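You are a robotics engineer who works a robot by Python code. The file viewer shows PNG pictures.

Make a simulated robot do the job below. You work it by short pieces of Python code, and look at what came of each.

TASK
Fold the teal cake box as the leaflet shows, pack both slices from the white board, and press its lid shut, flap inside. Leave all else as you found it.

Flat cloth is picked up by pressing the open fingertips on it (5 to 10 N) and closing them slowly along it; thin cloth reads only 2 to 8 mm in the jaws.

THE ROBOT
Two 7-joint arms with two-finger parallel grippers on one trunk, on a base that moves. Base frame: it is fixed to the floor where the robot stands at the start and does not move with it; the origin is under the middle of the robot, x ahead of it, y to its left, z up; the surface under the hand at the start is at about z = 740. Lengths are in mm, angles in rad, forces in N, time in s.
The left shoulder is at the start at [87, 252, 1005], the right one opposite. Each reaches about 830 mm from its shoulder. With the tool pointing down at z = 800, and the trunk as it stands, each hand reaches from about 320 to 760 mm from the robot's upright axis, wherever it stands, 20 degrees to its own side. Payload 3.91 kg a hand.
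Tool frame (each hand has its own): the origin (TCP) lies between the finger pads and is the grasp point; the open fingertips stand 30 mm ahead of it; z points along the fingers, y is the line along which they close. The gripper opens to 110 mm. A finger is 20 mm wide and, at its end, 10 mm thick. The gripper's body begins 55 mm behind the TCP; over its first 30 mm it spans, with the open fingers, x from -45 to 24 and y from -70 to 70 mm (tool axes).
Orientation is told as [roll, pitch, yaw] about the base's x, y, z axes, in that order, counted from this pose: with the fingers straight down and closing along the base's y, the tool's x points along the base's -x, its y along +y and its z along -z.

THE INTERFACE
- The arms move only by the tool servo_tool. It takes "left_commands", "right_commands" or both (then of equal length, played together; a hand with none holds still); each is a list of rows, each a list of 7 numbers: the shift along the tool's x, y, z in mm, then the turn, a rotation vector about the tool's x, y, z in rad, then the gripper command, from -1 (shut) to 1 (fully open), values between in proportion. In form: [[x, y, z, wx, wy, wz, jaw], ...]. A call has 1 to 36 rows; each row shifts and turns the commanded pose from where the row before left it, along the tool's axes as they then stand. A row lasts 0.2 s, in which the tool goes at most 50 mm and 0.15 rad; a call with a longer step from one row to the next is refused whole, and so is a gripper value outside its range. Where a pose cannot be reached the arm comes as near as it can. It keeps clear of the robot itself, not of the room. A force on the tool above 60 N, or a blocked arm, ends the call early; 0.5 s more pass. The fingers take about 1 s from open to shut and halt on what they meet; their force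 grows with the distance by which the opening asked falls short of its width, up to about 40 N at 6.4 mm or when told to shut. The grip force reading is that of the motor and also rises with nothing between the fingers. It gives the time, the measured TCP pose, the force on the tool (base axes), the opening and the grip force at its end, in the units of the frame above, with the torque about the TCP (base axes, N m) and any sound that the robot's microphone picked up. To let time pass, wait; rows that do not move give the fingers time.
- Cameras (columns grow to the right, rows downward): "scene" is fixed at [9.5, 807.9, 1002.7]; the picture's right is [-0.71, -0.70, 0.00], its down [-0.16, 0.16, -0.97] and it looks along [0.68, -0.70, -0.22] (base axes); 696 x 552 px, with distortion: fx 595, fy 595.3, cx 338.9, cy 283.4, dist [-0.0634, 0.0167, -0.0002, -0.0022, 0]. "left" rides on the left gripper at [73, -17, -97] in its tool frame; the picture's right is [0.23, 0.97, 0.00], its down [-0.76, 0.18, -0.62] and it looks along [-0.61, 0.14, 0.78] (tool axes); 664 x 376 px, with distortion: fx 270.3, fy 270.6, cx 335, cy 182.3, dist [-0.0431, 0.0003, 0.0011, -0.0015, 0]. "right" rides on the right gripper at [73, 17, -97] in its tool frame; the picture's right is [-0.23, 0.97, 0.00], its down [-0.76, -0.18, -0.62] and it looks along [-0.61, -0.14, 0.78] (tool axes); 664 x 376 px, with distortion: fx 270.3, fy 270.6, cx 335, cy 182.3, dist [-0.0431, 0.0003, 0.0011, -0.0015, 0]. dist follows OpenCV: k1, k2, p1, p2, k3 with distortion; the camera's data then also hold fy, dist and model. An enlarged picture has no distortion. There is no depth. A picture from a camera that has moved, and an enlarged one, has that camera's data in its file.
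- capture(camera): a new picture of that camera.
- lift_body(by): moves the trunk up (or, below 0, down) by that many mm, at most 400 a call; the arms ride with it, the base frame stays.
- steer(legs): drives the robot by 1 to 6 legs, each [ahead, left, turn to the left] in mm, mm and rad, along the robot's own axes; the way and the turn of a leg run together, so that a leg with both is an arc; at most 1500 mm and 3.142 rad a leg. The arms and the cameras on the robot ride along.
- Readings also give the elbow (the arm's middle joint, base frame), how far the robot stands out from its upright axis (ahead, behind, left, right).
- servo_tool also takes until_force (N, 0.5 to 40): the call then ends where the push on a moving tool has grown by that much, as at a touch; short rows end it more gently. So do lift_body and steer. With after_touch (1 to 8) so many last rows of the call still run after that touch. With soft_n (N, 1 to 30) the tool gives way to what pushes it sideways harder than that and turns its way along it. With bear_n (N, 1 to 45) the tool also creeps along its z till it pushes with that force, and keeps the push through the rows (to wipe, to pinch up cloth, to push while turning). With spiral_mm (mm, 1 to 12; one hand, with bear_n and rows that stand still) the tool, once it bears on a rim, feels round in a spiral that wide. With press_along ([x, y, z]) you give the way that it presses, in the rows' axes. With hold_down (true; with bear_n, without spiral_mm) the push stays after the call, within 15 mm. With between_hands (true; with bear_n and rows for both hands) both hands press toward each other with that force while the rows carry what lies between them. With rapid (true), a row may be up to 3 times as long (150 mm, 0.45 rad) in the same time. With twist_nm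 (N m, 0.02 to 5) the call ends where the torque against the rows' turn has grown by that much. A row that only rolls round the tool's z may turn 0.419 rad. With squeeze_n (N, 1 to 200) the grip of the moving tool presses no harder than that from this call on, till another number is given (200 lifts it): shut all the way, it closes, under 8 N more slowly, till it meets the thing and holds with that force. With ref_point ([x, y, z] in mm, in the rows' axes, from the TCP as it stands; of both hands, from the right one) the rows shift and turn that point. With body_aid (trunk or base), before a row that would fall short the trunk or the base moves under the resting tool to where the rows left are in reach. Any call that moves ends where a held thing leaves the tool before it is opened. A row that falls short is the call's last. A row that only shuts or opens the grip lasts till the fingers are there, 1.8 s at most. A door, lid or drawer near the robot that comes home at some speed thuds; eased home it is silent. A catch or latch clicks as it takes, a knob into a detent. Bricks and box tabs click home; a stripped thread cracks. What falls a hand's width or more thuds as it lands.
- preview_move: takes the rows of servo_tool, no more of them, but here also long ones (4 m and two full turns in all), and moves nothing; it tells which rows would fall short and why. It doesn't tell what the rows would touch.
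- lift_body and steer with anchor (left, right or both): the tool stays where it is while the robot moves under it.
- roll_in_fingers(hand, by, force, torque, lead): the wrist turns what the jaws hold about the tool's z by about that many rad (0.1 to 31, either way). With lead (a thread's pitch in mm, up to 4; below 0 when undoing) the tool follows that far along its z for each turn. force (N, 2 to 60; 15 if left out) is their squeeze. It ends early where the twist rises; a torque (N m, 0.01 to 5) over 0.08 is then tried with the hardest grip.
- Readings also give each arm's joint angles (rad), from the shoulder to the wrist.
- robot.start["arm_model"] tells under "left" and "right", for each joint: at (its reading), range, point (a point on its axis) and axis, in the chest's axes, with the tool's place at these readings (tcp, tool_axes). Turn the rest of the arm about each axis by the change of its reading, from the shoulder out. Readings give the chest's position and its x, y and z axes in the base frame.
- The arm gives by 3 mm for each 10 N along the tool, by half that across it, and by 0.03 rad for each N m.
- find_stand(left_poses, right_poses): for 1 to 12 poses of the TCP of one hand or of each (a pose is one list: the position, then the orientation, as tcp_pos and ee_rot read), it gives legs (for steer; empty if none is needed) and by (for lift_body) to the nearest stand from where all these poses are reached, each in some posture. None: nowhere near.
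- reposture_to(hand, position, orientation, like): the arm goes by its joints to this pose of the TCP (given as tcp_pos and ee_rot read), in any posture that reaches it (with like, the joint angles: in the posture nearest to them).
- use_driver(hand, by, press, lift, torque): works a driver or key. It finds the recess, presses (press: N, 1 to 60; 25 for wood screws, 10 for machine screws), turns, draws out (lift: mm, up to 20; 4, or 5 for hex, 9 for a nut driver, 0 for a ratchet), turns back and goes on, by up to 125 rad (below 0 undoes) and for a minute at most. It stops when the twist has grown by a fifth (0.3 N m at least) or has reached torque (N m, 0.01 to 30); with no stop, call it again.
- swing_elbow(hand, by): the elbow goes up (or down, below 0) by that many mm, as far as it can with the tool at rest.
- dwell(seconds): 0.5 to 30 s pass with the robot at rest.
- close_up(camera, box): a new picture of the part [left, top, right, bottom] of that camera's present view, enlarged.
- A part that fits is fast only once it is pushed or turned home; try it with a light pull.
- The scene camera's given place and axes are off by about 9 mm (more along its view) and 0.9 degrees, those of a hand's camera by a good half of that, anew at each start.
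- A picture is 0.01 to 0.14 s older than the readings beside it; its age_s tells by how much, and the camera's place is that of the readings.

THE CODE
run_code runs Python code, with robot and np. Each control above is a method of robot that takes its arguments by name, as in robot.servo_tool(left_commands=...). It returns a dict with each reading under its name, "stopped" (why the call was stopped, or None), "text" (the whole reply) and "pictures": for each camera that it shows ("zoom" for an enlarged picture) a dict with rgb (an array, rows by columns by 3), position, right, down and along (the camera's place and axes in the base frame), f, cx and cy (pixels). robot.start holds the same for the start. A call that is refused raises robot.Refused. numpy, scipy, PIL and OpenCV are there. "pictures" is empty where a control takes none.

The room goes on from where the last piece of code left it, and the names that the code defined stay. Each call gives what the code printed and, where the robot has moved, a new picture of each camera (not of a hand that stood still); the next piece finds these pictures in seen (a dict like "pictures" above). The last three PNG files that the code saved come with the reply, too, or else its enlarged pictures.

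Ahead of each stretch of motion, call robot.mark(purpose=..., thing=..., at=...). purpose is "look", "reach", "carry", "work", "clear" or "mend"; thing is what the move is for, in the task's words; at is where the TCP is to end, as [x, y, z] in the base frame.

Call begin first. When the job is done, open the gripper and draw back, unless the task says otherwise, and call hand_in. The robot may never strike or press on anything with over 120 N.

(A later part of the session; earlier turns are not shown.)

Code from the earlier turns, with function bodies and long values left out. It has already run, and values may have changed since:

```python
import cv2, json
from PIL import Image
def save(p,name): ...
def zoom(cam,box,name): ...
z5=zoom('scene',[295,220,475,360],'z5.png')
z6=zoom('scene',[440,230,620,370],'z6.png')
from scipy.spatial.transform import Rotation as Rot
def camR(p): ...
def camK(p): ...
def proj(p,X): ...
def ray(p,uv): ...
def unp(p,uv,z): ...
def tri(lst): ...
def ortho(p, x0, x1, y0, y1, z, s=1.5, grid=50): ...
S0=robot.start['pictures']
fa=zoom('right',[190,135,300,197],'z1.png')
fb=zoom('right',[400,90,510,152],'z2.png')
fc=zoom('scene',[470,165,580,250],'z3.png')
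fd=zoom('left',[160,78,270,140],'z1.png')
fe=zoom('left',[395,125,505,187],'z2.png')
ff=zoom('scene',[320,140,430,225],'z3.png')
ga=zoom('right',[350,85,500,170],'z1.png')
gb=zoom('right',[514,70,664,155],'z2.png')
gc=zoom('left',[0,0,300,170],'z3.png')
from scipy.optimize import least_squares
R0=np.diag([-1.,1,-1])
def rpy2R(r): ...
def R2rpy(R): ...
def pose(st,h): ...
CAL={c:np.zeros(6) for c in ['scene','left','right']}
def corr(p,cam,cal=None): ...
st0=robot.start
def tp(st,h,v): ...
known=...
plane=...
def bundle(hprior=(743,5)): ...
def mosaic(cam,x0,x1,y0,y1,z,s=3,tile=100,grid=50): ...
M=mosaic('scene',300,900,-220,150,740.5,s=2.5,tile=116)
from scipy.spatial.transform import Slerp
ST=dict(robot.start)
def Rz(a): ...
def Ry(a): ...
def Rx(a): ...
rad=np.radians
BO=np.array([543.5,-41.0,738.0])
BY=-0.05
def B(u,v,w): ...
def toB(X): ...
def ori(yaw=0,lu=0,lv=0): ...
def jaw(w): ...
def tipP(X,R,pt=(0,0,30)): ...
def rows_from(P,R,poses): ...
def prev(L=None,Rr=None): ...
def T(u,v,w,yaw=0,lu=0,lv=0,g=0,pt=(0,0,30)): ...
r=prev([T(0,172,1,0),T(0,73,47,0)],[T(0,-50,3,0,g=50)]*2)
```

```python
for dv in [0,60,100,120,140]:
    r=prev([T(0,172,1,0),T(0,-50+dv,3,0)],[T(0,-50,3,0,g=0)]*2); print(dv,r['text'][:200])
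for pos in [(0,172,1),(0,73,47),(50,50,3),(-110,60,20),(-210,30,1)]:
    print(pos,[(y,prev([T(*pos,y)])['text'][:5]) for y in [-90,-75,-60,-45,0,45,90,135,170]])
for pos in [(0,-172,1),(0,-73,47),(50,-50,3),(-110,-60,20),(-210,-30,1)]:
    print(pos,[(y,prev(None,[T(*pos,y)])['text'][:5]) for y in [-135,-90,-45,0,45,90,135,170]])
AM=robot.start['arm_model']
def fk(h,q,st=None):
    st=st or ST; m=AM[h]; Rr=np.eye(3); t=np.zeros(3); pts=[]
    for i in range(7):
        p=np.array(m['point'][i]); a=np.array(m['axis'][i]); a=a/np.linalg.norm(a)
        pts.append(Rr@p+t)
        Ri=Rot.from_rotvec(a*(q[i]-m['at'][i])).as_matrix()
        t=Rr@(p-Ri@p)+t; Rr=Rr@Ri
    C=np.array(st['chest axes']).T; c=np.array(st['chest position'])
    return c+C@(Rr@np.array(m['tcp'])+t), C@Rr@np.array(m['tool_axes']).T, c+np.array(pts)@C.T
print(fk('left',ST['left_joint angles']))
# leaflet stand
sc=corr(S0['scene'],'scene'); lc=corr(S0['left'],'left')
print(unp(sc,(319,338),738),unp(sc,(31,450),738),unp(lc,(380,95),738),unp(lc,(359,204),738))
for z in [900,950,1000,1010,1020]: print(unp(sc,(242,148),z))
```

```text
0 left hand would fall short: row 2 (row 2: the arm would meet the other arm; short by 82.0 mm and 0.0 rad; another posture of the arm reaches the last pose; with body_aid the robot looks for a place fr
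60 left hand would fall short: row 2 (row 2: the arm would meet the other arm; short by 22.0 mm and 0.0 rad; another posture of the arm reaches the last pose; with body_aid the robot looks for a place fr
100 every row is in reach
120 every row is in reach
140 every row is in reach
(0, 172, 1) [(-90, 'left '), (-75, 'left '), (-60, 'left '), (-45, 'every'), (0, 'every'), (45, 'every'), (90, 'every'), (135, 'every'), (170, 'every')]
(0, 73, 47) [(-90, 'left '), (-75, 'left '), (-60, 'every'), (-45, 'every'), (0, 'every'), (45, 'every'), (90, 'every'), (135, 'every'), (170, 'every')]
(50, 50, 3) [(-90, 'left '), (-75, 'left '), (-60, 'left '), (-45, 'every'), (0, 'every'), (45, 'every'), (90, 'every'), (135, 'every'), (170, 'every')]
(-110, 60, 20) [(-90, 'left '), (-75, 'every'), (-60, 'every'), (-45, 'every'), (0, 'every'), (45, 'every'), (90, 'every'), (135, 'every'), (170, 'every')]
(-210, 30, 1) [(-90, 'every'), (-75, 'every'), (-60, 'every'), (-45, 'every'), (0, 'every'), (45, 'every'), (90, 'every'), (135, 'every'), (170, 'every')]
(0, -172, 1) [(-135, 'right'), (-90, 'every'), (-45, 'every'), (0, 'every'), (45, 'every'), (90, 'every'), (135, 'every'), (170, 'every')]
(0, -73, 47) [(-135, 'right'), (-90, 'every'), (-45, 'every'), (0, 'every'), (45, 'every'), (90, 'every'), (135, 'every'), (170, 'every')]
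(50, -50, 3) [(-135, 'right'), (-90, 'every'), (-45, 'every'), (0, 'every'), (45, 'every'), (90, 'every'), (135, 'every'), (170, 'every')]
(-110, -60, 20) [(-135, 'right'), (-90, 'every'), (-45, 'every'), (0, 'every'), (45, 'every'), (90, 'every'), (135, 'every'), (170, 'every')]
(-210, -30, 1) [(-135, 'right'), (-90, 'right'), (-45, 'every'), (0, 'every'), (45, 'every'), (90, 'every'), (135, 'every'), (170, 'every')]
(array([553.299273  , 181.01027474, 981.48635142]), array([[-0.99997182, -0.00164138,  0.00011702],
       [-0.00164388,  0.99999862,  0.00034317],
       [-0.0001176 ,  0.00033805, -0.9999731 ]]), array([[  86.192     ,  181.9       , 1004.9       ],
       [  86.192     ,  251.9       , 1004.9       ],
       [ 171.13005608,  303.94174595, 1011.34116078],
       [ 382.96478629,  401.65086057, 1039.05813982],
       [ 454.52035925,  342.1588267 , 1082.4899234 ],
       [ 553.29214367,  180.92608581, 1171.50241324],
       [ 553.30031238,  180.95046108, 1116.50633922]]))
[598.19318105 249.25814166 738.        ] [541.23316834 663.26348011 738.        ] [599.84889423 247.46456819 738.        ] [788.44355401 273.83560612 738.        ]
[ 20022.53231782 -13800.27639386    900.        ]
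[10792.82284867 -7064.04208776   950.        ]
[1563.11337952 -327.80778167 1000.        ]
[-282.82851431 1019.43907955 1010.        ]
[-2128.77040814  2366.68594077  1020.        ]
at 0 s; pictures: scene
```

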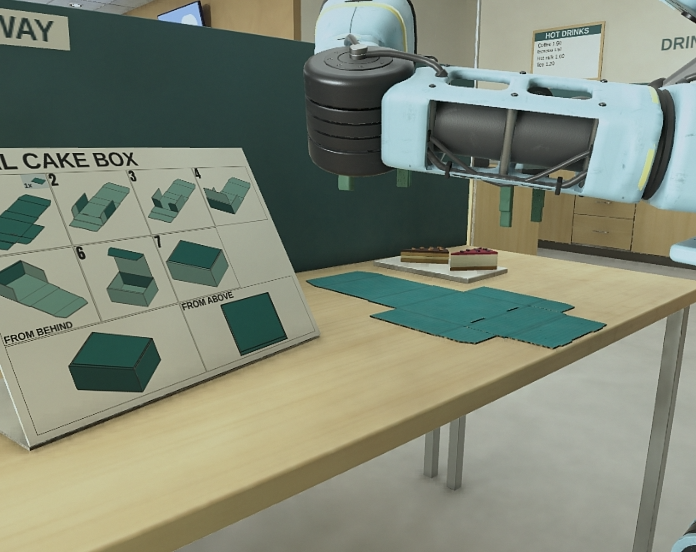

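```python
from scipy.interpolate import PchipInterpolator
GW={'left':110.,'right':110.}
def cur(h): return (*pose(ST,h),GW[h])
def ease(t): return t*t*(3-2*t)
def path(wps,n=None,v=30,smooth=True,es=True):
    "wps: poses incl. start; v: mean mm a row"
    P=np.array([w[0] for w in wps]); Rs=Rot.from_matrix([w[1] for w in wps]); G=np.array([w[2] for w in wps],float)
    d=np.maximum(np.maximum(np.linalg.norm(np.diff(P,axis=0),axis=1),(Rs[:-1].inv()*Rs[1:]).magnitude()*330),1e-3)
    s=np.r_[0,np.cumsum(d)]; n=n or max(2,int(np.ceil(s[-1]/v)))
    t=np.arange(1,n+1)/n
    if es: t=0.35*t+0.65*ease(t)
    t=np.clip(t*s[-1],0,s[-1])
    Pi=PchipInterpolator(s,P)(t) if smooth and len(wps)>2 else np.stack([np.interp(t,s,P[:,k]) for k in range(3)],1)
    return list(zip(Pi,Slerp(s,Rs)(t).as_matrix(),np.interp(t,s,G)))
def show(r=None):
    r=r or ST
    for h in ['left','right']:
        P,R=pose(r,h)
        print(h,'tcp',P,'tipB',np.round(toB(P+R@[0,0,30]),1),'rpy',r[h+'_ee_rot'],'F',r[h+'_force'],'T',r[h+'_wrist_torque'],'w',r[h+'_gripper_width'],r[h+'_finger_force'])
    print('stopped:',r['stopped'],'| t',r['clock'],{k:v for k,v in r.items() if k not in robot.start})
LOG=[]
def go(L=None,Rr=None,sL=None,sR=None,quiet=False,**kw):
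    global ST
    if L and Rr:
        n=max(len(L),len(Rr)); L=L+[L[-1]]*(n-len(L)); Rr=Rr+[Rr[-1]]*(n-len(Rr))
    if L: kw['left_commands']=rows_from(*(sL or cur('left'))[:2],L)
    if Rr: kw['right_commands']=rows_from(*(sR or cur('right'))[:2],Rr)
    r=robot.servo_tool(**kw); ST=r; LOG.append(r)
    if L: GW['left']=L[-1][2]
    if Rr: GW['right']=Rr[-1][2]
    if not quiet: show(r)
    return r
def mark(purpose,thing,p): robot.mark(purpose=purpose,thing=thing,at=[float(round(a,1)) for a in p[0]])
L=path([cur('left'),T(-10,176,35)],n=9); Rr=path([cur('right'),T(-10,-40,38)],n=9)
print(prev(L,Rr)['text'])
mark('reach','teal cake box',T(-10,176,0))
r=go(L,Rr)
print(r['text'])
```

```text
every row is in reach
left tcp [540.9 135.1 803.4] tipB [-11.4 176.   35.4] rpy [0.007, 0.001, -0.049] F [-0.2, -0.4, -0.6] T [-0.01, 0.03, 0.0] w 0.0 31.1
right tcp [532.4 -81.  806.1] tipB [ -9.3 -40.6  38.1] rpy [-0.003, 0.006, -0.05] F [-0.4, -0.2, 0.7] T [-0.01, 0.0, -0.01] w 0.1 28.4
stopped: None | t 2.2 {"left joints allow a turn about the tool's z of": [0.873, -5.061], "right joints allow a turn about the tool's z of": [1.745, -4.189]}
clock: 2.2
left_tcp_pos: [540.9, 135.1, 803.4]
left_ee_rot: [0.007, 0.001, -0.049]
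left_force: [-0.2, -0.4, -0.6]
left_wrist_torque: [-0.01, 0.03, 0.0]
left_gripper_width: 0.0
left_finger_force: 31.1
left_joint angles: [2.14, 0.553, -1.538, 1.691, -1.614, 1.588, -2.053]
left_elbow: [385.2, 402.8, 990.1]
right_tcp_pos: [532.4, -81.0, 806.1]
right_ee_rot: [-0.003, 0.006, -0.05]
right_force: [-0.4, -0.2, 0.7]
right_wrist_torque: [-0.01, 0.0, -0.01]
right_gripper_width: 0.1
right_finger_force: 28.4
right_joint angles: [1.997, 0.4, -1.344, 1.651, 1.408, -1.738, 1.269]
right_elbow: [401.5, -351.5, 951.7]
left joints allow a turn about the tool's z of: [0.873, -5.061]
right joints allow a turn about the tool's z of: [1.745, -4.189]
trunk travel left (down, up): [-265.0, 250.0]
robot x, y, heading: [-0.8, -2.6, 0.004]
stands out: [591.0, 320.0, 466.0, 423.0]
chest position: [70.0, -0.0, 1016.1]
chest axes: [[0.8144, -0.0001, -0.5803], [0.0, 1.0, -0.0001], [0.5803, 0.0001, 0.8144]]
at 2 s; pictures: scene, right, left
```

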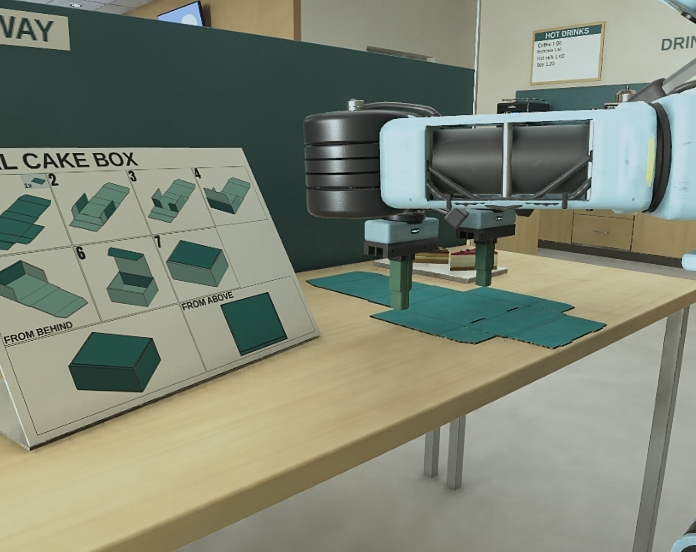

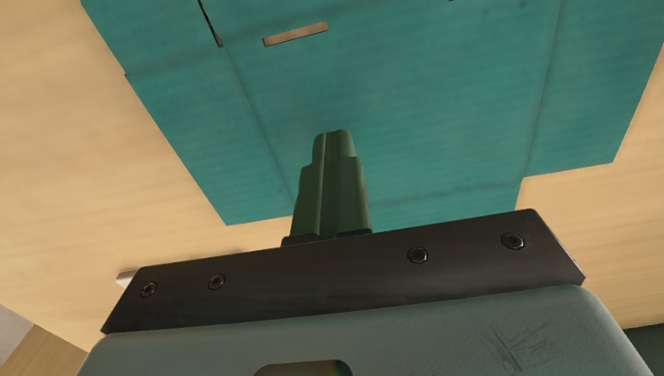

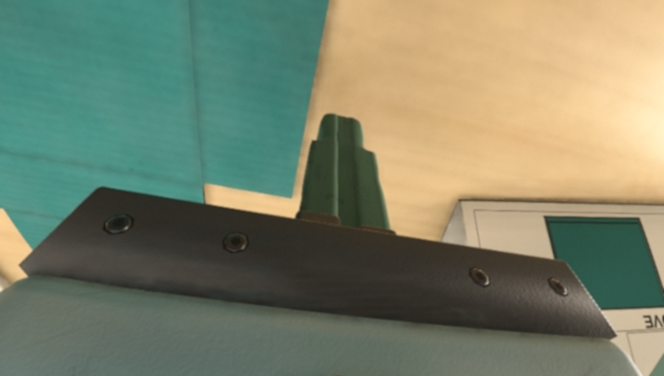

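```python
S1=dict(seen); st1=ST
ha=zoom('right',[110,0,350,136],'z1.png')
hb=zoom('right',[200,110,440,246],'z2.png')
hc=zoom('left',[170,100,410,236],'z3.png')
rc=corr(S1['right'],'right'); P,R=pose(ST,'right')
for uv in [(535,208),(140,268),(586,279),(102,331)]:
    d=R.T@ray(rc,uv); o=R.T@(rc['position']-P); print(o+d*(24-o[0])/d[0])
```

```text
[ 24.          54.71655797 -53.91665895]
[ 24.         -53.28483419 -53.56823953]
[ 24.          53.9005771  -72.73817767]
[ 24.         -53.11999535 -71.732655  ]
at 2 s; pictures: z1.png, z2.png, z3.png
```

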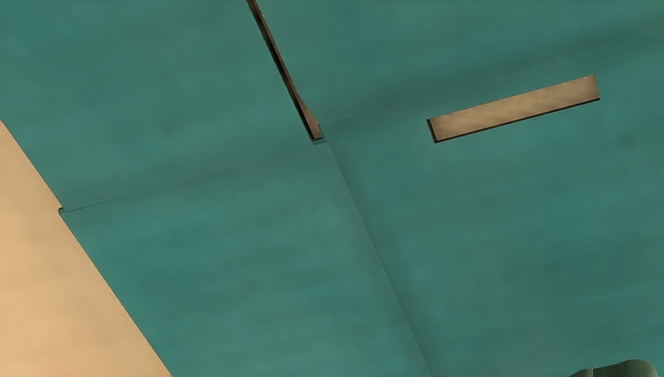

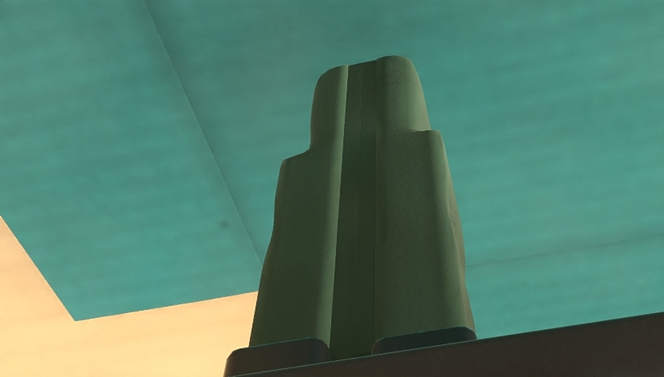

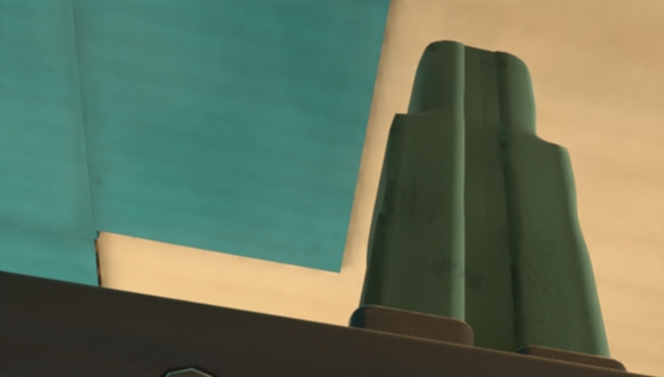

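```python
hd=zoom('right',[484,110,664,212],'z1.png')
he=zoom('scene',[345,195,525,340],'z2.png')
```

```text
at 2 s; pictures: z1.png, z2.png
```

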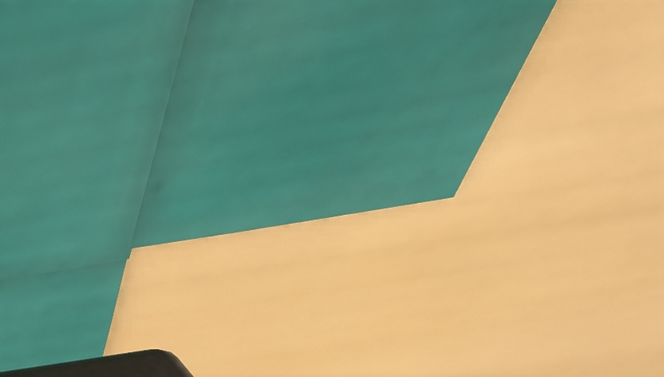

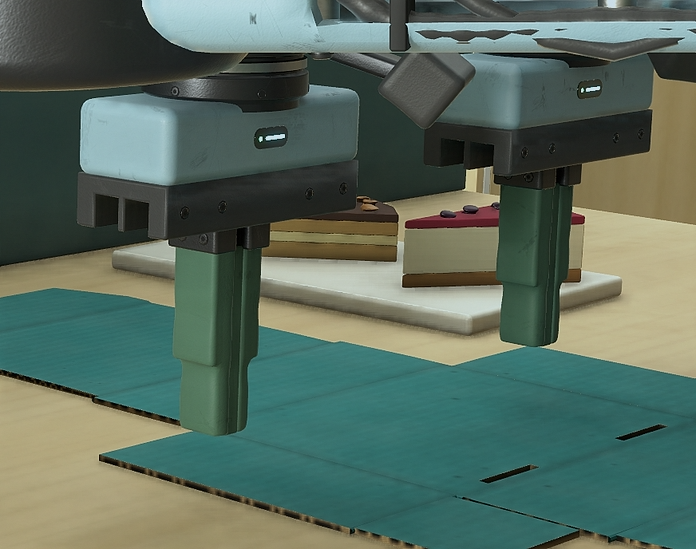

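```python
plane['A']+= [('right',hb,(76,320))]
plane['B']+= [('right',hd,(454,197)),('left',hc,(340,271))]
plane['C']+= [('right',hd,(132,248)),('left',hc,(98,231))]
plane['slotRo']=[('right',ha,(434,143)),('scene',z6,(295,301))]
plane['slotRi']=[('right',ha,(600,99)),('scene',z6,(252,314))]
plane['slotRn']=[('right',ha,(427,119)),('scene',z6,(304,302))]
plane['sRn']=[('right',ha,(60,213)),('scene',z6,(410,271))]
bundle((741,3))
for n,c,p,uv in [('A','right',hb,(76,320)),('sRn','right',ha,(60,213)),('Rcrease1','right',ha,(327,140)),('Rcrease2','right',hb,(261,265)),('B','right',hd,(454,197)),('C','right',hd,(132,248)),('Lcrease','right',hd,(193,2)),('backcrease','right',hd,(128,259)),('backcrease2','right',hb,(470,266)),('B','left',hc,(340,271)),('Ledge','left',hc,(390,1)),('Ledge2','left',S1['left'],(329,1)),('slot','right',ha,(434,143)),('slot','right',ha,(427,119)),('slot','right',ha,(595,74)),('frontcrease','right',ha,(320,124))]:
    print(n,np.round(toB(unp(corr(p,c),uv,740.5)),1))
```

```text
k right [ 1.4 -3. ]
k right [6.4 4.6]
k right [-1.9 -4.2]
k right [-1.1 -4.7]
k left [ 0.4 -3.8]
k left [0.6 5. ]
k left [-0.8 -3.5]
k left [-4.8  4. ]
k scene [-0.1 -1.3]
k scene [-1.3  0.2]
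k scene [ 3.7 -0.9]
k scene [-2.6 -1.1]
k scene [-2.7 -1. ]
k scene [4. 0.]
A right [ 0.7 -0.1] [ 603.5 -203.8  740.7]
A left [ 0.6 -0.6] [ 603.5 -203.8  740.7]
A scene [0.8 0.1] [ 603.5 -203.8  740.7]
A right [-0.9  1.3] [ 603.5 -203.8  740.7]
B left [0.8 1.1] [621.6 115.4 740.7]
B scene [-0.7  1.2] [621.6 115.4 740.7]
B right [-2.8 -1.8] [621.6 115.4 740.7]
B left [2.5 0.1] [621.6 115.4 740.7]
C right [1.8 0.9] [618.6  48.1 740.7]
C left [-1.5  0.3] [618.6  48.1 740.7]
C scene [ 4.4 -0.8] [618.6  48.1 740.7]
C right [0.9 1.8] [618.6  48.1 740.7]
C left [-0.8 -0.8] [618.6  48.1 740.7]
D right [-0.2 -0.2] [690.4  43.3 740.7]
D scene [-0.6  1.2] [690.4  43.3 740.7]
E right [-0.   0.1] [ 679.7 -139.8  740.7]
E left [0.2 0.1] [ 679.7 -139.8  740.7]
E scene [0.8 0.1] [ 679.7 -139.8  740.7]
s1 right [0.5 0.1] [ 599.  -123.9  740.7]
s1 left [-0.9  0.3] [ 599.  -123.9  740.7]
s2 left [-0.2 -0.3] [568.5 -78.5 740.7]
s2 scene [-1.4  0.8] [568.5 -78.5 740.7]
slotRo right [0. 0.] [ 477.5 -106.   740.7]
slotRo scene [ 0.2 -0. ] [ 477.5 -106.   740.7]
slotRi right [-0.3 -0.2] [479.5 -69.1 740.7]
slotRi scene [-1.9  1.3] [479.5 -69.1 740.7]
slotRn right [-0.  0.] [ 472.9 -105.4  740.7]
slotRn scene [-0.1  1.1] [ 472.9 -105.4  740.7]
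sRn right [-0.3 -0.2] [ 466.8 -194.9  740.7]
sRn scene [-2.7  0.3] [ 466.8 -194.9  740.7]
scene [ 1.5316 -0.8882 -6.595   0.0022 -0.005  -0.0056] [1.5362 1.9082 2.618  0.002  0.0019 0.0017]
left [-0.6226  5.005   9.1054 -0.0043 -0.0102 -0.003 ] [0.3091 0.4026 0.4212 0.0024 0.0016 0.0014]
right [-0.9266 -2.9911 -3.6037 -0.0046 -0.0039  0.002 ] [0.3625 0.5101 0.4028 0.0029 0.0018 0.0013]
h 740.7224825427501 0.4347272422621276 [0.51647369 0.393399   0.50688987 0.28838164]
A [  67.8 -159.2    2.5]
sRn [ -68.8 -157.7    2.5]
Rcrease1 [-68.5 -90.5   2.5]
Rcrease2 [ 58.  -91.9   2.5]
B [ 71.1 161.2   2.5]
C [70.1 92.6  2.5]
Lcrease [ 7.5 92.   2.5]
backcrease [73.5 92.3  2.5]
backcrease2 [ 73.  -29.5   2.5]
B [ 70.5 159.4   2.5]
Ledge [-11.1 160.    2.5]
Ledge2 [-62.6 160.5   2.5]
slot [-62.6 -68.2   2.5]
slot [-67.3 -67.9   2.5]
slot [-67.  -31.2   2.5]
frontcrease [-71.7 -90.5   2.5]
at 2 s; pictures: none, as the robot has not moved
```

```python
BO=B(0.8,0.6,0); BY=-0.052
L=path([cur('left'),T(-10,174,2.5)],n=5); Rr=path([cur('right'),T(-10,-55,6,lv=-6)],n=3)+path([T(-10,-55,6,lv=-6),T(-10,-55,-1,lv=-6)],n=2)
mark('work','teal cake box',T(-10,174,0))
r=go(L,Rr)
r=go(path([cur('left'),T(-10,174,-4)],n=5,es=False),until_force=2)
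```

```text
left tcp [544.3 133.2 771.1] tipB [ -9.1 173.2   3.1] rpy [-0.008, 0.0, -0.056] F [-0.2, -0.4, -0.4] T [-0.01, -0.01, 0.0] w 0.0 31.3
right tcp [530.2 -97.6 773.1] tipB [-11.  -54.6   5.3] rpy [0.107, -0.006, -0.049] F [-1.2, -2.1, 12.1] T [-0.05, 0.07, -0.03] w 0.1 29.0
stopped: None | t 3.6 {"left joints allow a turn about the tool's z of": [0.873, -5.061], "right joints allow a turn about the tool's z of": [1.745, -4.189]}
left tcp [543.9 133.4 771.2] tipB [ -9.5 173.3   3.2] rpy [-0.008, 0.0, -0.056] F [-0.6, 0.1, -0.7] T [0.01, 0.0, 0.0] w 0.0 31.7
right tcp [530.9 -97.3 773.4] tipB [-10.4 -54.3   5.6] rpy [0.106, -0.001, -0.051] F [-1.4, -0.9, 3.4] T [-0.06, 0.07, 0.0] w 0.1 28.8
stopped: stopped in row 2 (left hand): the force on the tool changed by as much as was asked; the commanded pose now lies on the row's line, as far along as the tool got | t 4.6 {"left joints allow a turn about the tool's z of": [0.873, -5.061], 'stopped in row 2 (left hand)': "the force on the tool changed by as much as was asked; the commanded pose now lies on the row's line, as far along as the tool got"}
at 5 s; pictures: scene, right, left
```

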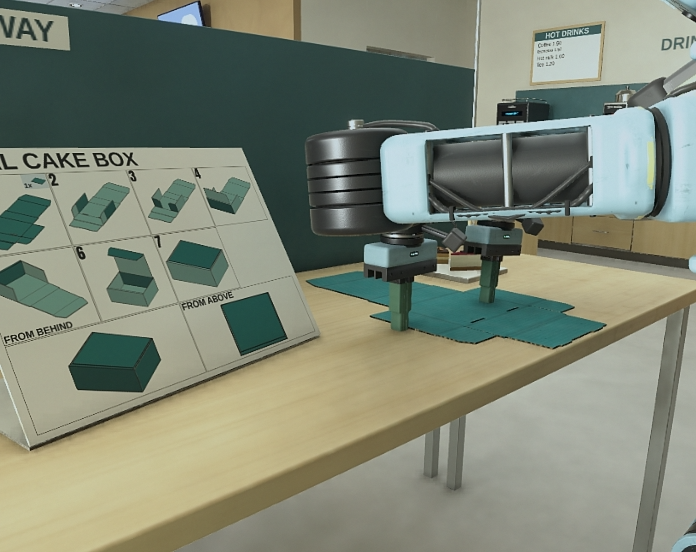

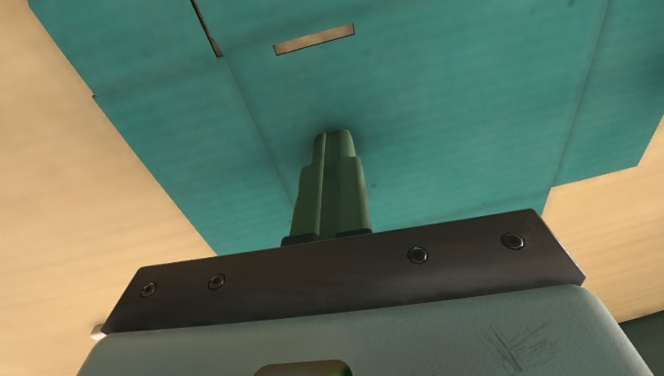

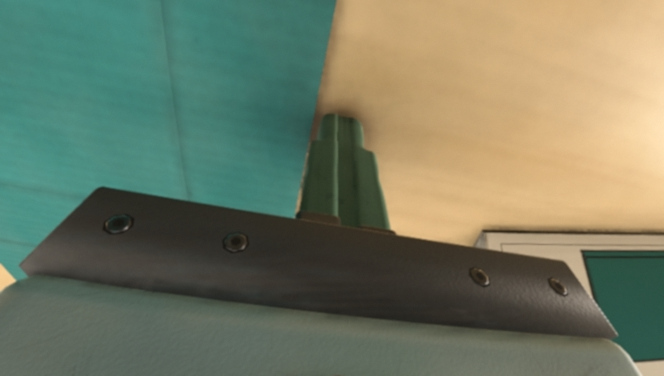

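```python
BO[2]=740.0
def hold(h,f=20,n=3,**kw):
    global ST
    r=robot.servo_tool(**{h+'_commands':[[0,0,0,0,0,0,jaw(GW[h])]]*n},bear_n=f,hold_down=True,**kw); ST=r; LOG.append(r); show(r); return r
r=hold('right',20)
r=go(path([cur('left'),T(-10,172,-0.2)],n=1)+path([T(-10,172,-0.2),T(-10,165,-0.2)],n=7,es=False),until_force=5)
za=zoom('scene',[360,280,460,350],'z1.png')
```

```text
left tcp [541.7 132.6 770.6] tipB [-11.6 172.4   0.6] rpy [-0.008, -0.002, -0.056] F [1.0, 0.1, 0.3] T [-0.02, 0.0, 0.02] w 0.0 31.3
right tcp [532.4 -96.9 772.5] tipB [ -8.9 -53.8   2.7] rpy [0.106, -0.003, -0.051] F [-3.4, -4.4, 18.0] T [-0.16, 0.14, -0.02] w 0.1 27.9
stopped: None | t 5.3 {'left_mean force': [0.11, -0.07, 0.39], 'right_mean force': [-2.69, -2.46, 12.9], 'right_still pressing with': 20, "right joints allow a turn about the tool's z of": [1.745, -4.189]}
left tcp [545.3 130.3 770.5] tipB [ -8.  170.5   0.5] rpy [-0.003, 0.004, -0.048] F [-0.1, -1.3, 0.7] T [0.0, 0.01, -0.03] w 0.0 30.9
right tcp [532.5 -96.9 772.4] tipB [ -8.8 -53.8   2.6] rpy [0.106, -0.003, -0.051] F [-4.4, -4.2, 20.4] T [-0.14, 0.13, 0.0] w 0.1 28.4
stopped: stopped in row 5 (left hand): the force on the tool changed by as much as was asked; the commanded pose now lies on the row's line, as far along as the tool got | t 6.8 {'right_still pressing with': 20, "left joints allow a turn about the tool's z of": [0.873, -5.061], 'stopped in row 5 (left hand)': "the force on the tool changed by as much as was asked; the commanded pose now lies on the row's line, as far along as the tool got"}
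at 7 s; pictures: scene, z1.png
```

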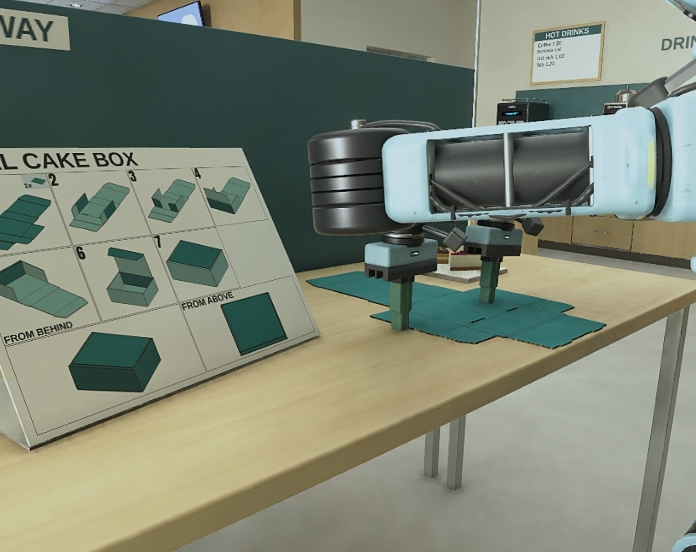

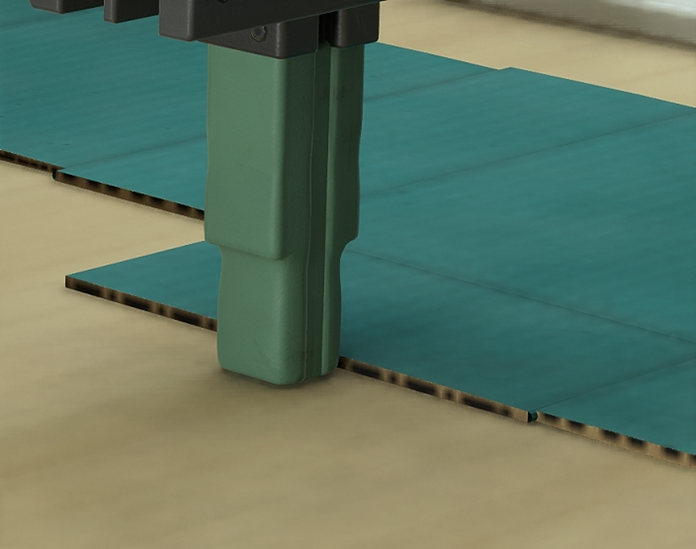

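```python
def edge(th,L=67.5): 
    th=rad(th); return 92+L*np.cos(th)+1.5*np.sin(th), 1.5+L*np.sin(th)-1.5*np.cos(th)
def arcpose(th,s=1,u=-10,dv=0,**k):
    v,w=edge(th); return T(u,s*(v+10+dv),w,**k)
A=[arcpose(t) for t in [0,0,0,2,6,12,19,27,35,42]]
mark('work','left side wall of the cake box',A[-1])
r=go(A[1:],sL=A[0],bear_n=5,press_along=[0,-1,0])
za=zoom('scene',[360,250,500,360],'z1.png')
```

```text
left tcp [543.  110.6 814.7] tipB [ -9.2 150.9  44.7] rpy [0.004, 0.001, -0.046] F [-0.3, 0.0, 0.4] T [0.02, 0.03, 0.01] w 0.0 31.8
right tcp [532.5 -96.8 772.4] tipB [ -8.8 -53.8   2.6] rpy [0.104, -0.003, -0.051] F [-4.1, -4.3, 19.4] T [-0.2, 0.14, 0.02] w 0.1 28.3
stopped: None | t 9.1 {'right_still pressing with': 20, "left joints allow a turn about the tool's z of": [0.873, -5.061]}
at 9 s; pictures: scene, left, z1.png
```

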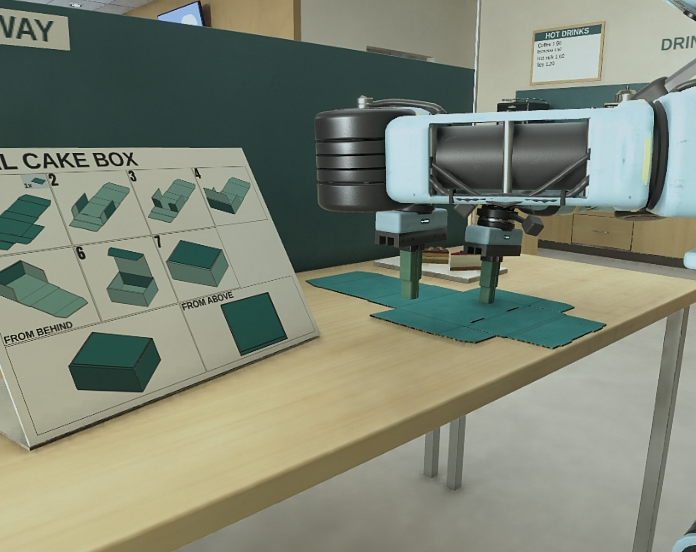

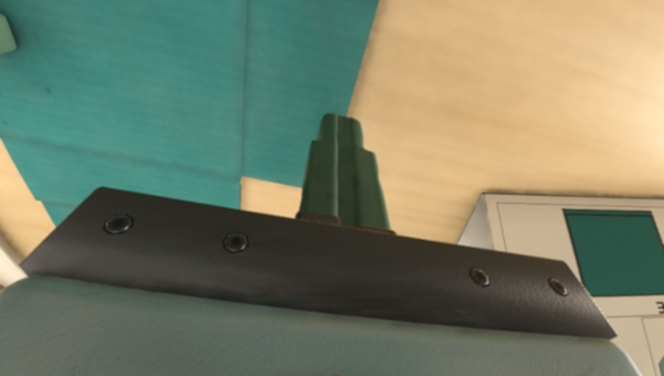

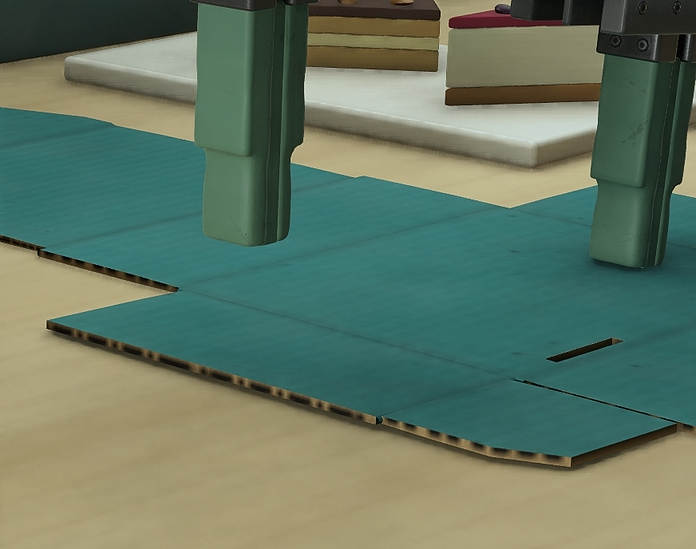

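```python
print(ST['text'])
z5b=zoom('scene',[295,220,475,360],'z1.png')
z6b=zoom('scene',[440,230,620,370],'z2.png')
a=np.vstack([z5['rgb'][330:500,260:696],z5b['rgb'][330:500,260:696]])
Image.fromarray(cv2.resize(a,None,fx=2,fy=2,interpolation=cv2.INTER_CUBIC)).save('z1.png')
a=np.vstack([z6['rgb'][280:480,0:500],z6b['rgb'][280:480,0:500]])
Image.fromarray(cv2.resize(a,None,fx=2,fy=2,interpolation=cv2.INTER_CUBIC)).save('z2.png')
zf=zoom('scene',[385,265,435,305],'z3.png')
```

```text
clock: 9.1
left_tcp_pos: [543.0, 110.6, 814.7]
left_ee_rot: [0.004, 0.001, -0.046]
left_force: [-0.3, 0.0, 0.4]
left_wrist_torque: [0.02, 0.03, 0.01]
left_gripper_width: 0.0
left_finger_force: 31.8
left_joint angles: [2.147, 0.483, -1.518, 1.642, -1.604, 1.611, -2.03]
left_elbow: [395.8, 378.6, 994.7]
right_tcp_pos: [532.5, -96.8, 772.4]
right_ee_rot: [0.104, -0.003, -0.051]
right_force: [-4.1, -4.3, 19.4]
right_still pressing with: 20
right_wrist_torque: [-0.2, 0.14, 0.02]
right_gripper_width: 0.1
right_finger_force: 28.3
right_joint angles: [1.909, 0.499, -1.335, 1.705, 1.375, -1.6, 1.216]
right_elbow: [383.8, -386.7, 929.4]
left joints allow a turn about the tool's z of: [0.873, -5.061]
trunk travel left (down, up): [-265.0, 249.0]
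robot x, y, heading: [-0.8, -2.6, 0.004]
stands out: [593.0, 321.0, 445.0, 456.0]
chest position: [68.0, -0.1, 1016.9]
chest axes: [[0.8158, 0.0, -0.5783], [0.0, 1.0, 0.0], [0.5783, -0.0001, 0.8158]]
at 9 s; pictures: z1.png, z2.png, z3.png
```

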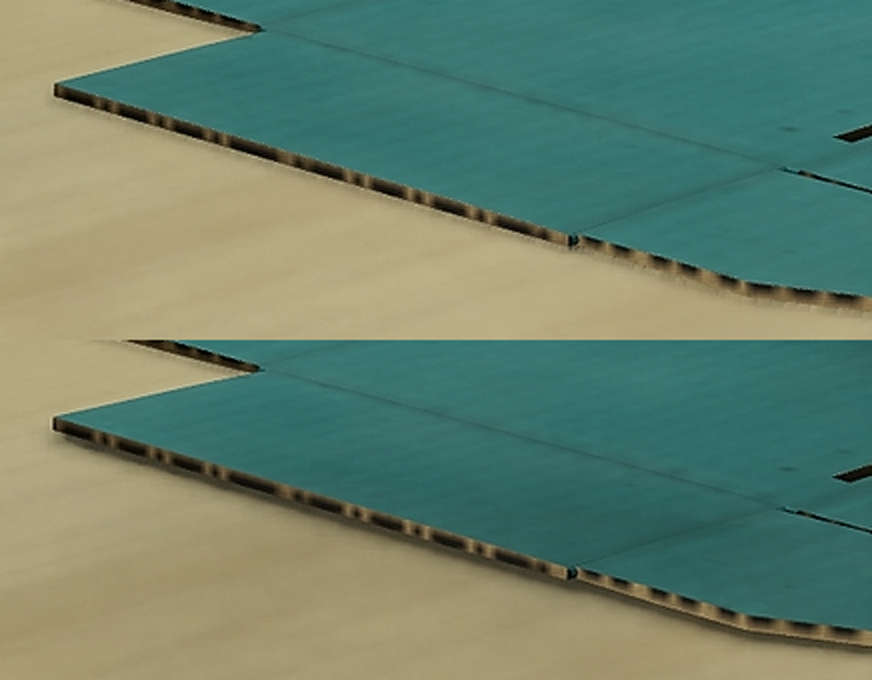

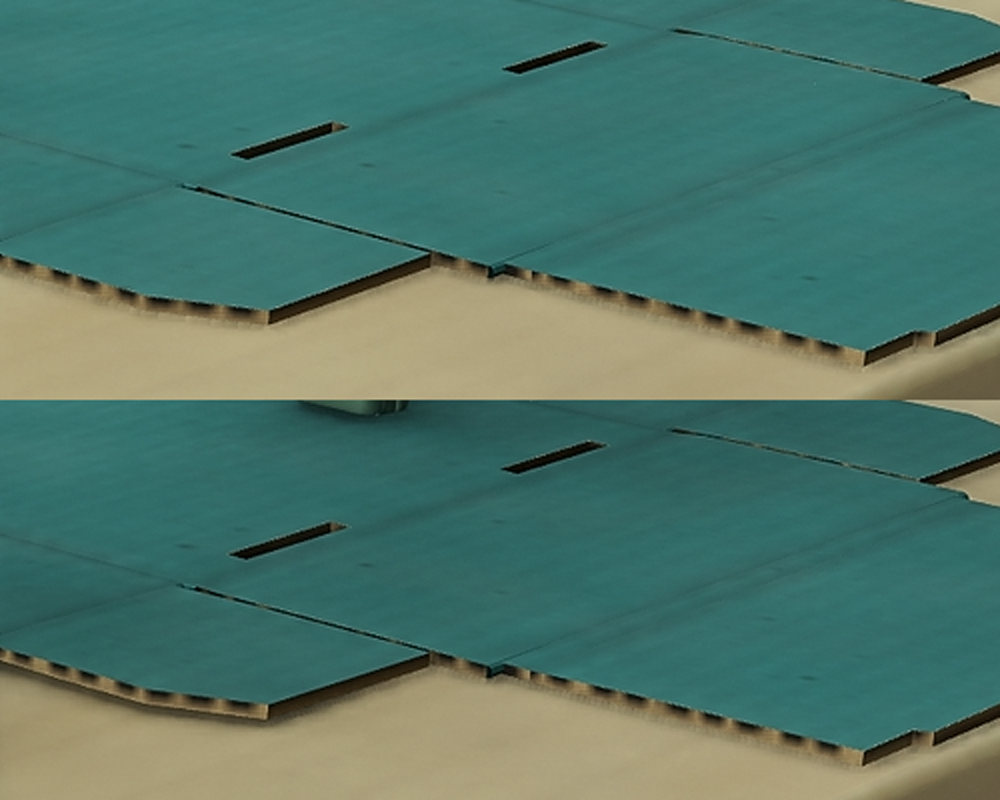

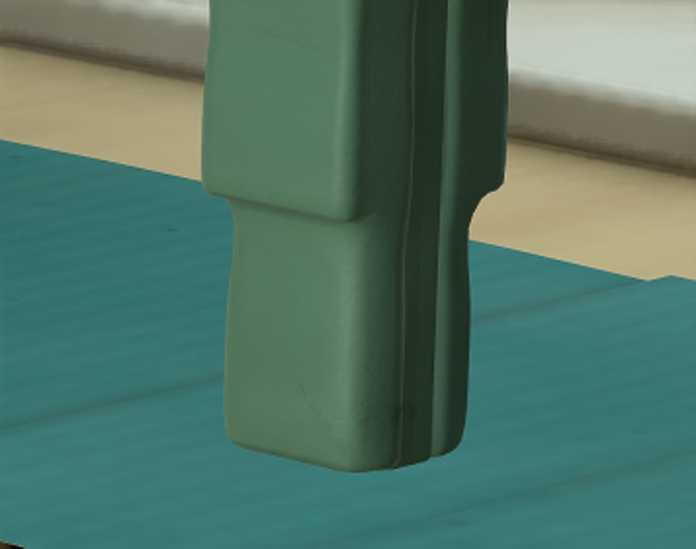

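```python
mark('mend','left side wall of the cake box',T(-10,104,52))
r=go(path([cur('left'),T(-10,172,18),T(-10,173.5,0.3)],n=4)+[T(-10,170.3,0.2)])
A=[arcpose(t) for t in [0,0,0,2,6,12,19,27,36,45,54,62]]+[T(-10,124,60),T(-10,114,57),T(-10,108,54)]
mark('work','left side wall of the cake box',A[-1])
r=go(A[1:],sL=A[0],bear_n=6,press_along=[0,-1,0])
za=zoom('scene',[360,250,500,360],'z1.png')
```

```text
left tcp [545.2 131.1 771.8] tipB [ -8.1 171.4   1.8] rpy [0.001, 0.001, -0.053] F [-0.8, -0.6, 0.7] T [-0.01, 0.04, 0.0] w 0.0 31.2
right tcp [532.6 -96.8 772.4] tipB [ -8.7 -53.7   2.6] rpy [0.106, -0.003, -0.051] F [-3.7, -3.7, 19.9] T [-0.19, 0.11, 0.01] w 0.1 28.7
stopped: None | t 11.3 {'right_still pressing with': 20, "left joints allow a turn about the tool's z of": [0.873, -5.061]}
left tcp [540.7  61.2 825. ] tipB [ -8.9 101.4  55. ] rpy [0.003, 0.001, -0.053] F [0.0, -1.0, -0.6] T [-0.03, -0.01, 0.01] w 0.0 30.9
right tcp [532.7 -96.7 772.4] tipB [ -8.6 -53.6   2.6] rpy [0.106, -0.003, -0.051] F [-3.6, -3.3, 20.3] T [-0.19, 0.13, -0.02] w 0.1 28.6
stopped: None | t 14.5 {'right_still pressing with': 20, "left joints allow a turn about the tool's z of": [0.873, -4.887]}
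at 15 s; pictures: scene, left, z1.png
```

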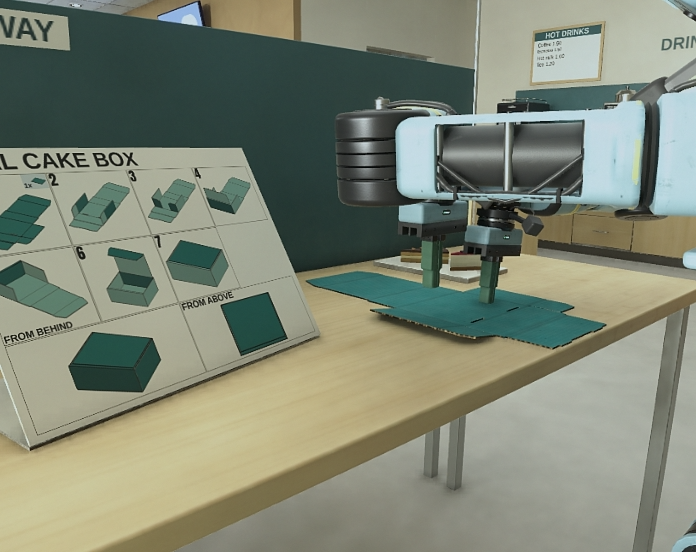

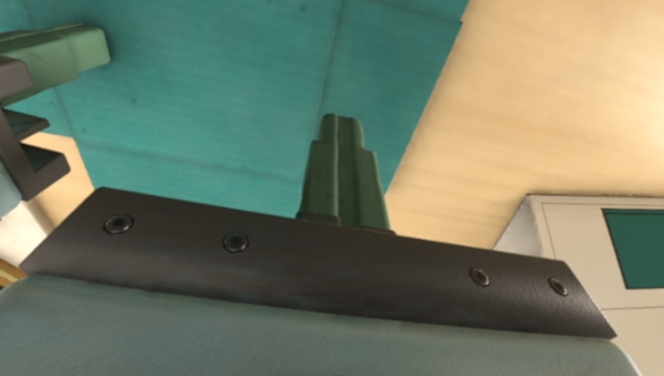

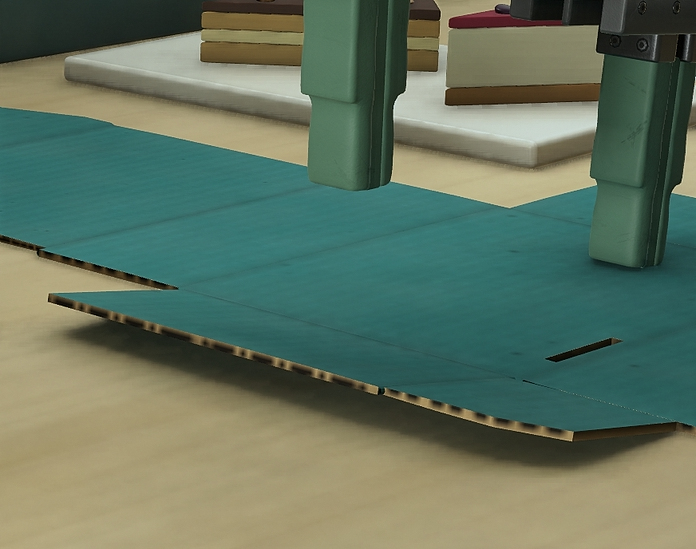

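```python
mark('mend','left side wall of the cake box',T(-10,170,1))
r=go(path([cur('left'),T(-10,160,40),T(-10,175,18),T(-10,174,1)],n=5)+[T(-10,169.5,0.7)])
def arc2(th,m,s=1,u=-10,**k):
    v,w=edge(th); return T(u,s*(v+10.5),w-m,**k)
A=[arc2(t,10) for t in [9,9,11,17,26,36,46,54]]+[T(-10,129,46),T(-10,113,46),T(-10,97,45)]
mark('work','left side wall of the cake box',A[-1])
r=go(A[1:],sL=A[0],bear_n=6,press_along=[0,-1,0])
za=zoom('scene',[360,250,500,360],'z1.png')
```

```text
left tcp [543.4 127.3 769.3] tipB [ -9.6 167.4  -0.7] rpy [-0.001, -0.003, -0.055] F [0.3, 0.9, 1.1] T [0.05, 0.02, 0.01] w 0.0 30.7
right tcp [532.7 -96.7 772.4] tipB [ -8.6 -53.6   2.6] rpy [0.106, -0.003, -0.051] F [-3.8, -1.8, 20.5] T [-0.13, 0.15, -0.01] w 0.1 29.1
stopped: None | t 16.1 {'right_still pressing with': 20, "left joints allow a turn about the tool's z of": [0.873, -5.061]}
left tcp [540.4  79.9 816.2] tipB [-10.1 119.9  46.2] rpy [-0.001, -0.003, -0.055] F [-0.4, 2.1, 3.2] T [0.03, 0.06, -0.02] w 0.0 31.1
right tcp [532.7 -96.7 772.4] tipB [ -8.6 -53.6   2.6] rpy [0.106, -0.003, -0.051] F [-3.0, -3.8, 19.3] T [-0.15, 0.15, 0.01] w 0.1 28.4
stopped: None | t 18.5 {'right_still pressing with': 20, "left joints allow a turn about the tool's z of": [0.873, -5.061]}
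at 19 s; pictures: scene, left, z1.png
```

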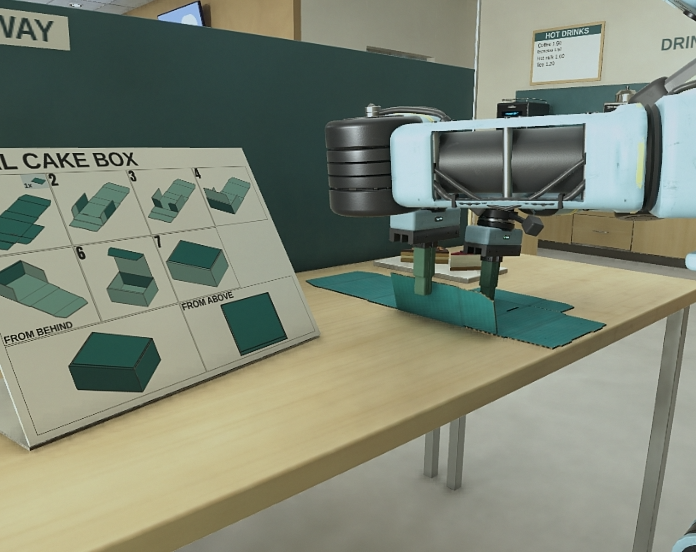

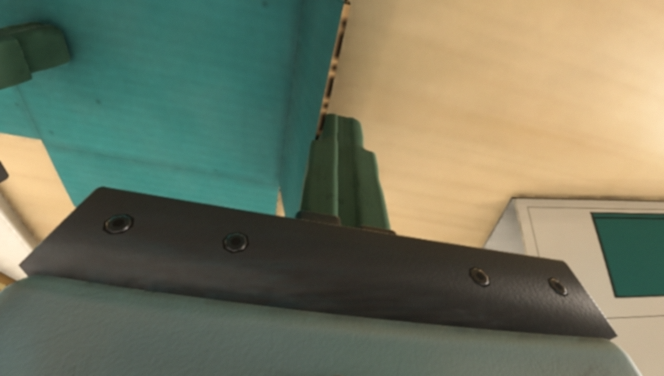

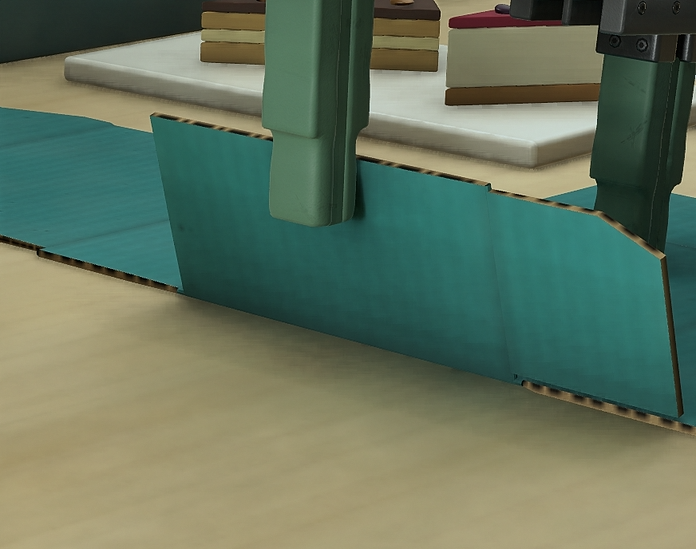

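```python
def over(th,r=48,s=1,u=-10,**k):
    a=rad(th); return T(u,s*(92+r*np.cos(a)+1.5*np.sin(a)+10),1.5+r*np.sin(a)-1.5*np.cos(a),**k)
A=[T(-10,113,48)]+[over(t) for t in [90,102,113,120,123,123]]
mark('work','left side wall of the cake box',A[-1])
r=go(A)
zb=zoom('scene',[360,250,500,360],'z2.png')
mark('reach','left ear of the cake box',T(-105,112,32))
r=go(path([cur('left'),T(-16,100,47),T(-50,112,42),T(-105,112,32)],n=6))
za=zoom('scene',[360,250,520,360],'z1.png')
```

```text
left tcp [539.6  37.6 812.6] tipB [-8.8 77.5 42.6] rpy [-0.005, 0.001, -0.047] F [0.4, 1.2, 2.7] T [0.05, -0.01, 0.01] w 0.0 31.1
right tcp [532.7 -96.6 772.4] tipB [ -8.6 -53.5   2.6] rpy [0.106, -0.003, -0.051] F [-3.7, -3.5, 20.3] T [-0.13, 0.1, 0.0] w 0.1 28.7
stopped: None | t 20.1 {'right_still pressing with': 20, "left joints allow a turn about the tool's z of": [1.047, -5.061]}
left tcp [445.7  76.9 805. ] tipB [-104.4  111.9   35. ] rpy [-0.004, -0.006, -0.051] F [4.7, 2.2, 7.6] T [-0.11, -0.01, 0.05] w 0.0 30.5
right tcp [531.5 -93.8 772.8] tipB [ -9.9 -50.6   3. ] rpy [0.113, -0.004, -0.048] F [-2.3, 0.5, 19.5] T [-0.01, 0.05, 0.04] w 0.1 28.4
stopped: None | t 21.8 {'right_still pressing with': 20, "left joints allow a turn about the tool's z of": [1.222, -4.712]}
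at 22 s; pictures: scene, left, z2.png, z1.png
```

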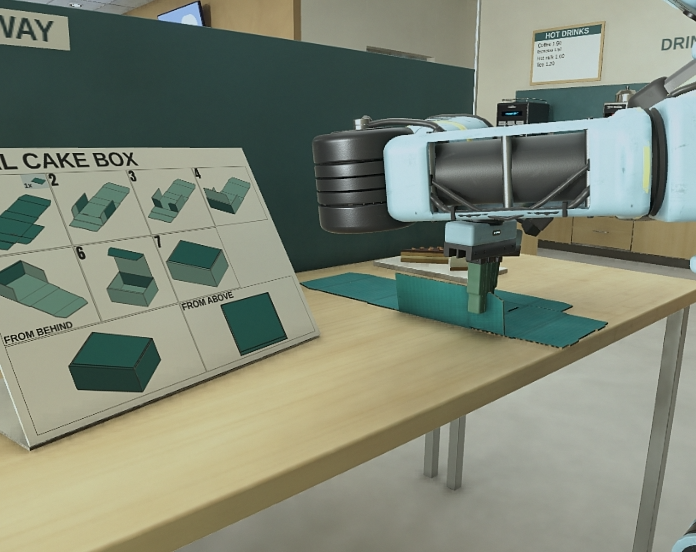

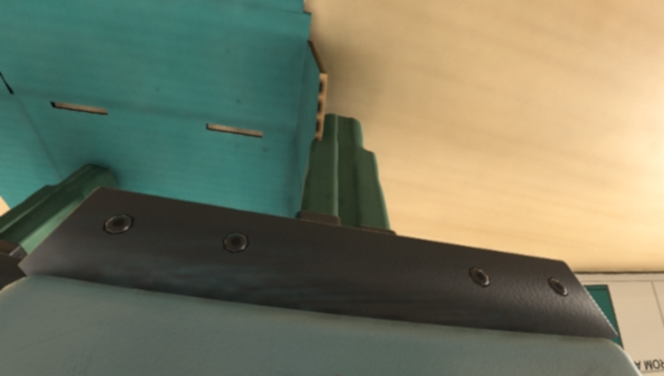

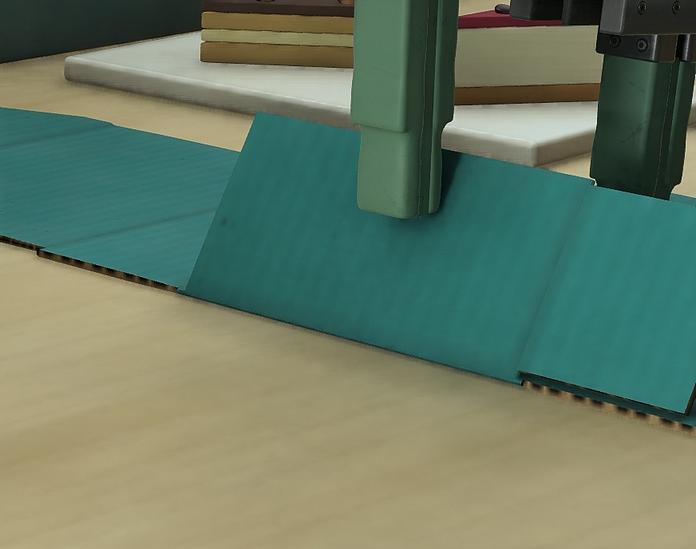

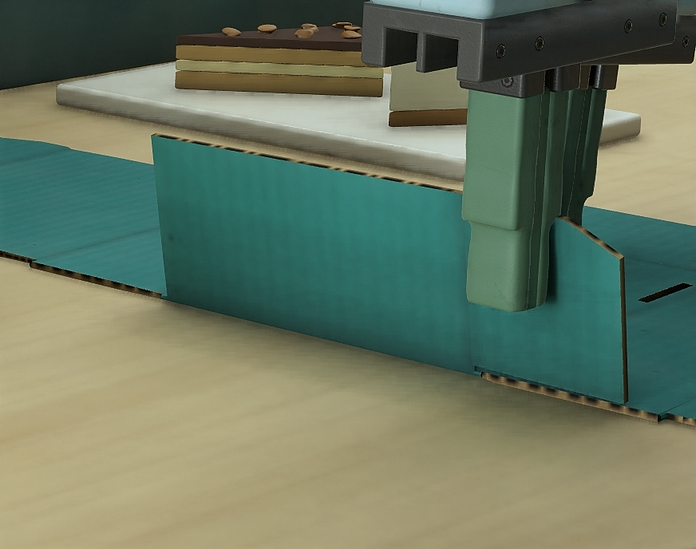

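```python
mark('mend','left side wall of the cake box',T(-50,124,48))
r=go(path([cur('left'),T(-102,116,46),T(-50,128,49)],n=5))
za=zoom('scene',[360,250,520,360],'z1.png')
zb=zoom('scene',[470,260,630,370],'z2.png')
```

```text
left tcp [500.9  88.2 814.6] tipB [-50.3 126.4  44.6] rpy [0.006, 0.009, -0.056] F [0.3, 0.4, 0.9] T [0.03, 0.0, 0.04] w 0.0 30.8
right tcp [532.7 -96.5 772.7] tipB [ -8.3 -53.2   2.9] rpy [0.113, -0.012, -0.053] F [2.9, -1.1, 20.4] T [-0.07, -0.04, -0.02] w 0.1 27.9
stopped: None | t 23.9 {'right_still pressing with': 20, "left joints allow a turn about the tool's z of": [1.047, -4.887]}
at 24 s; pictures: scene, left, z1.png, z2.png
```

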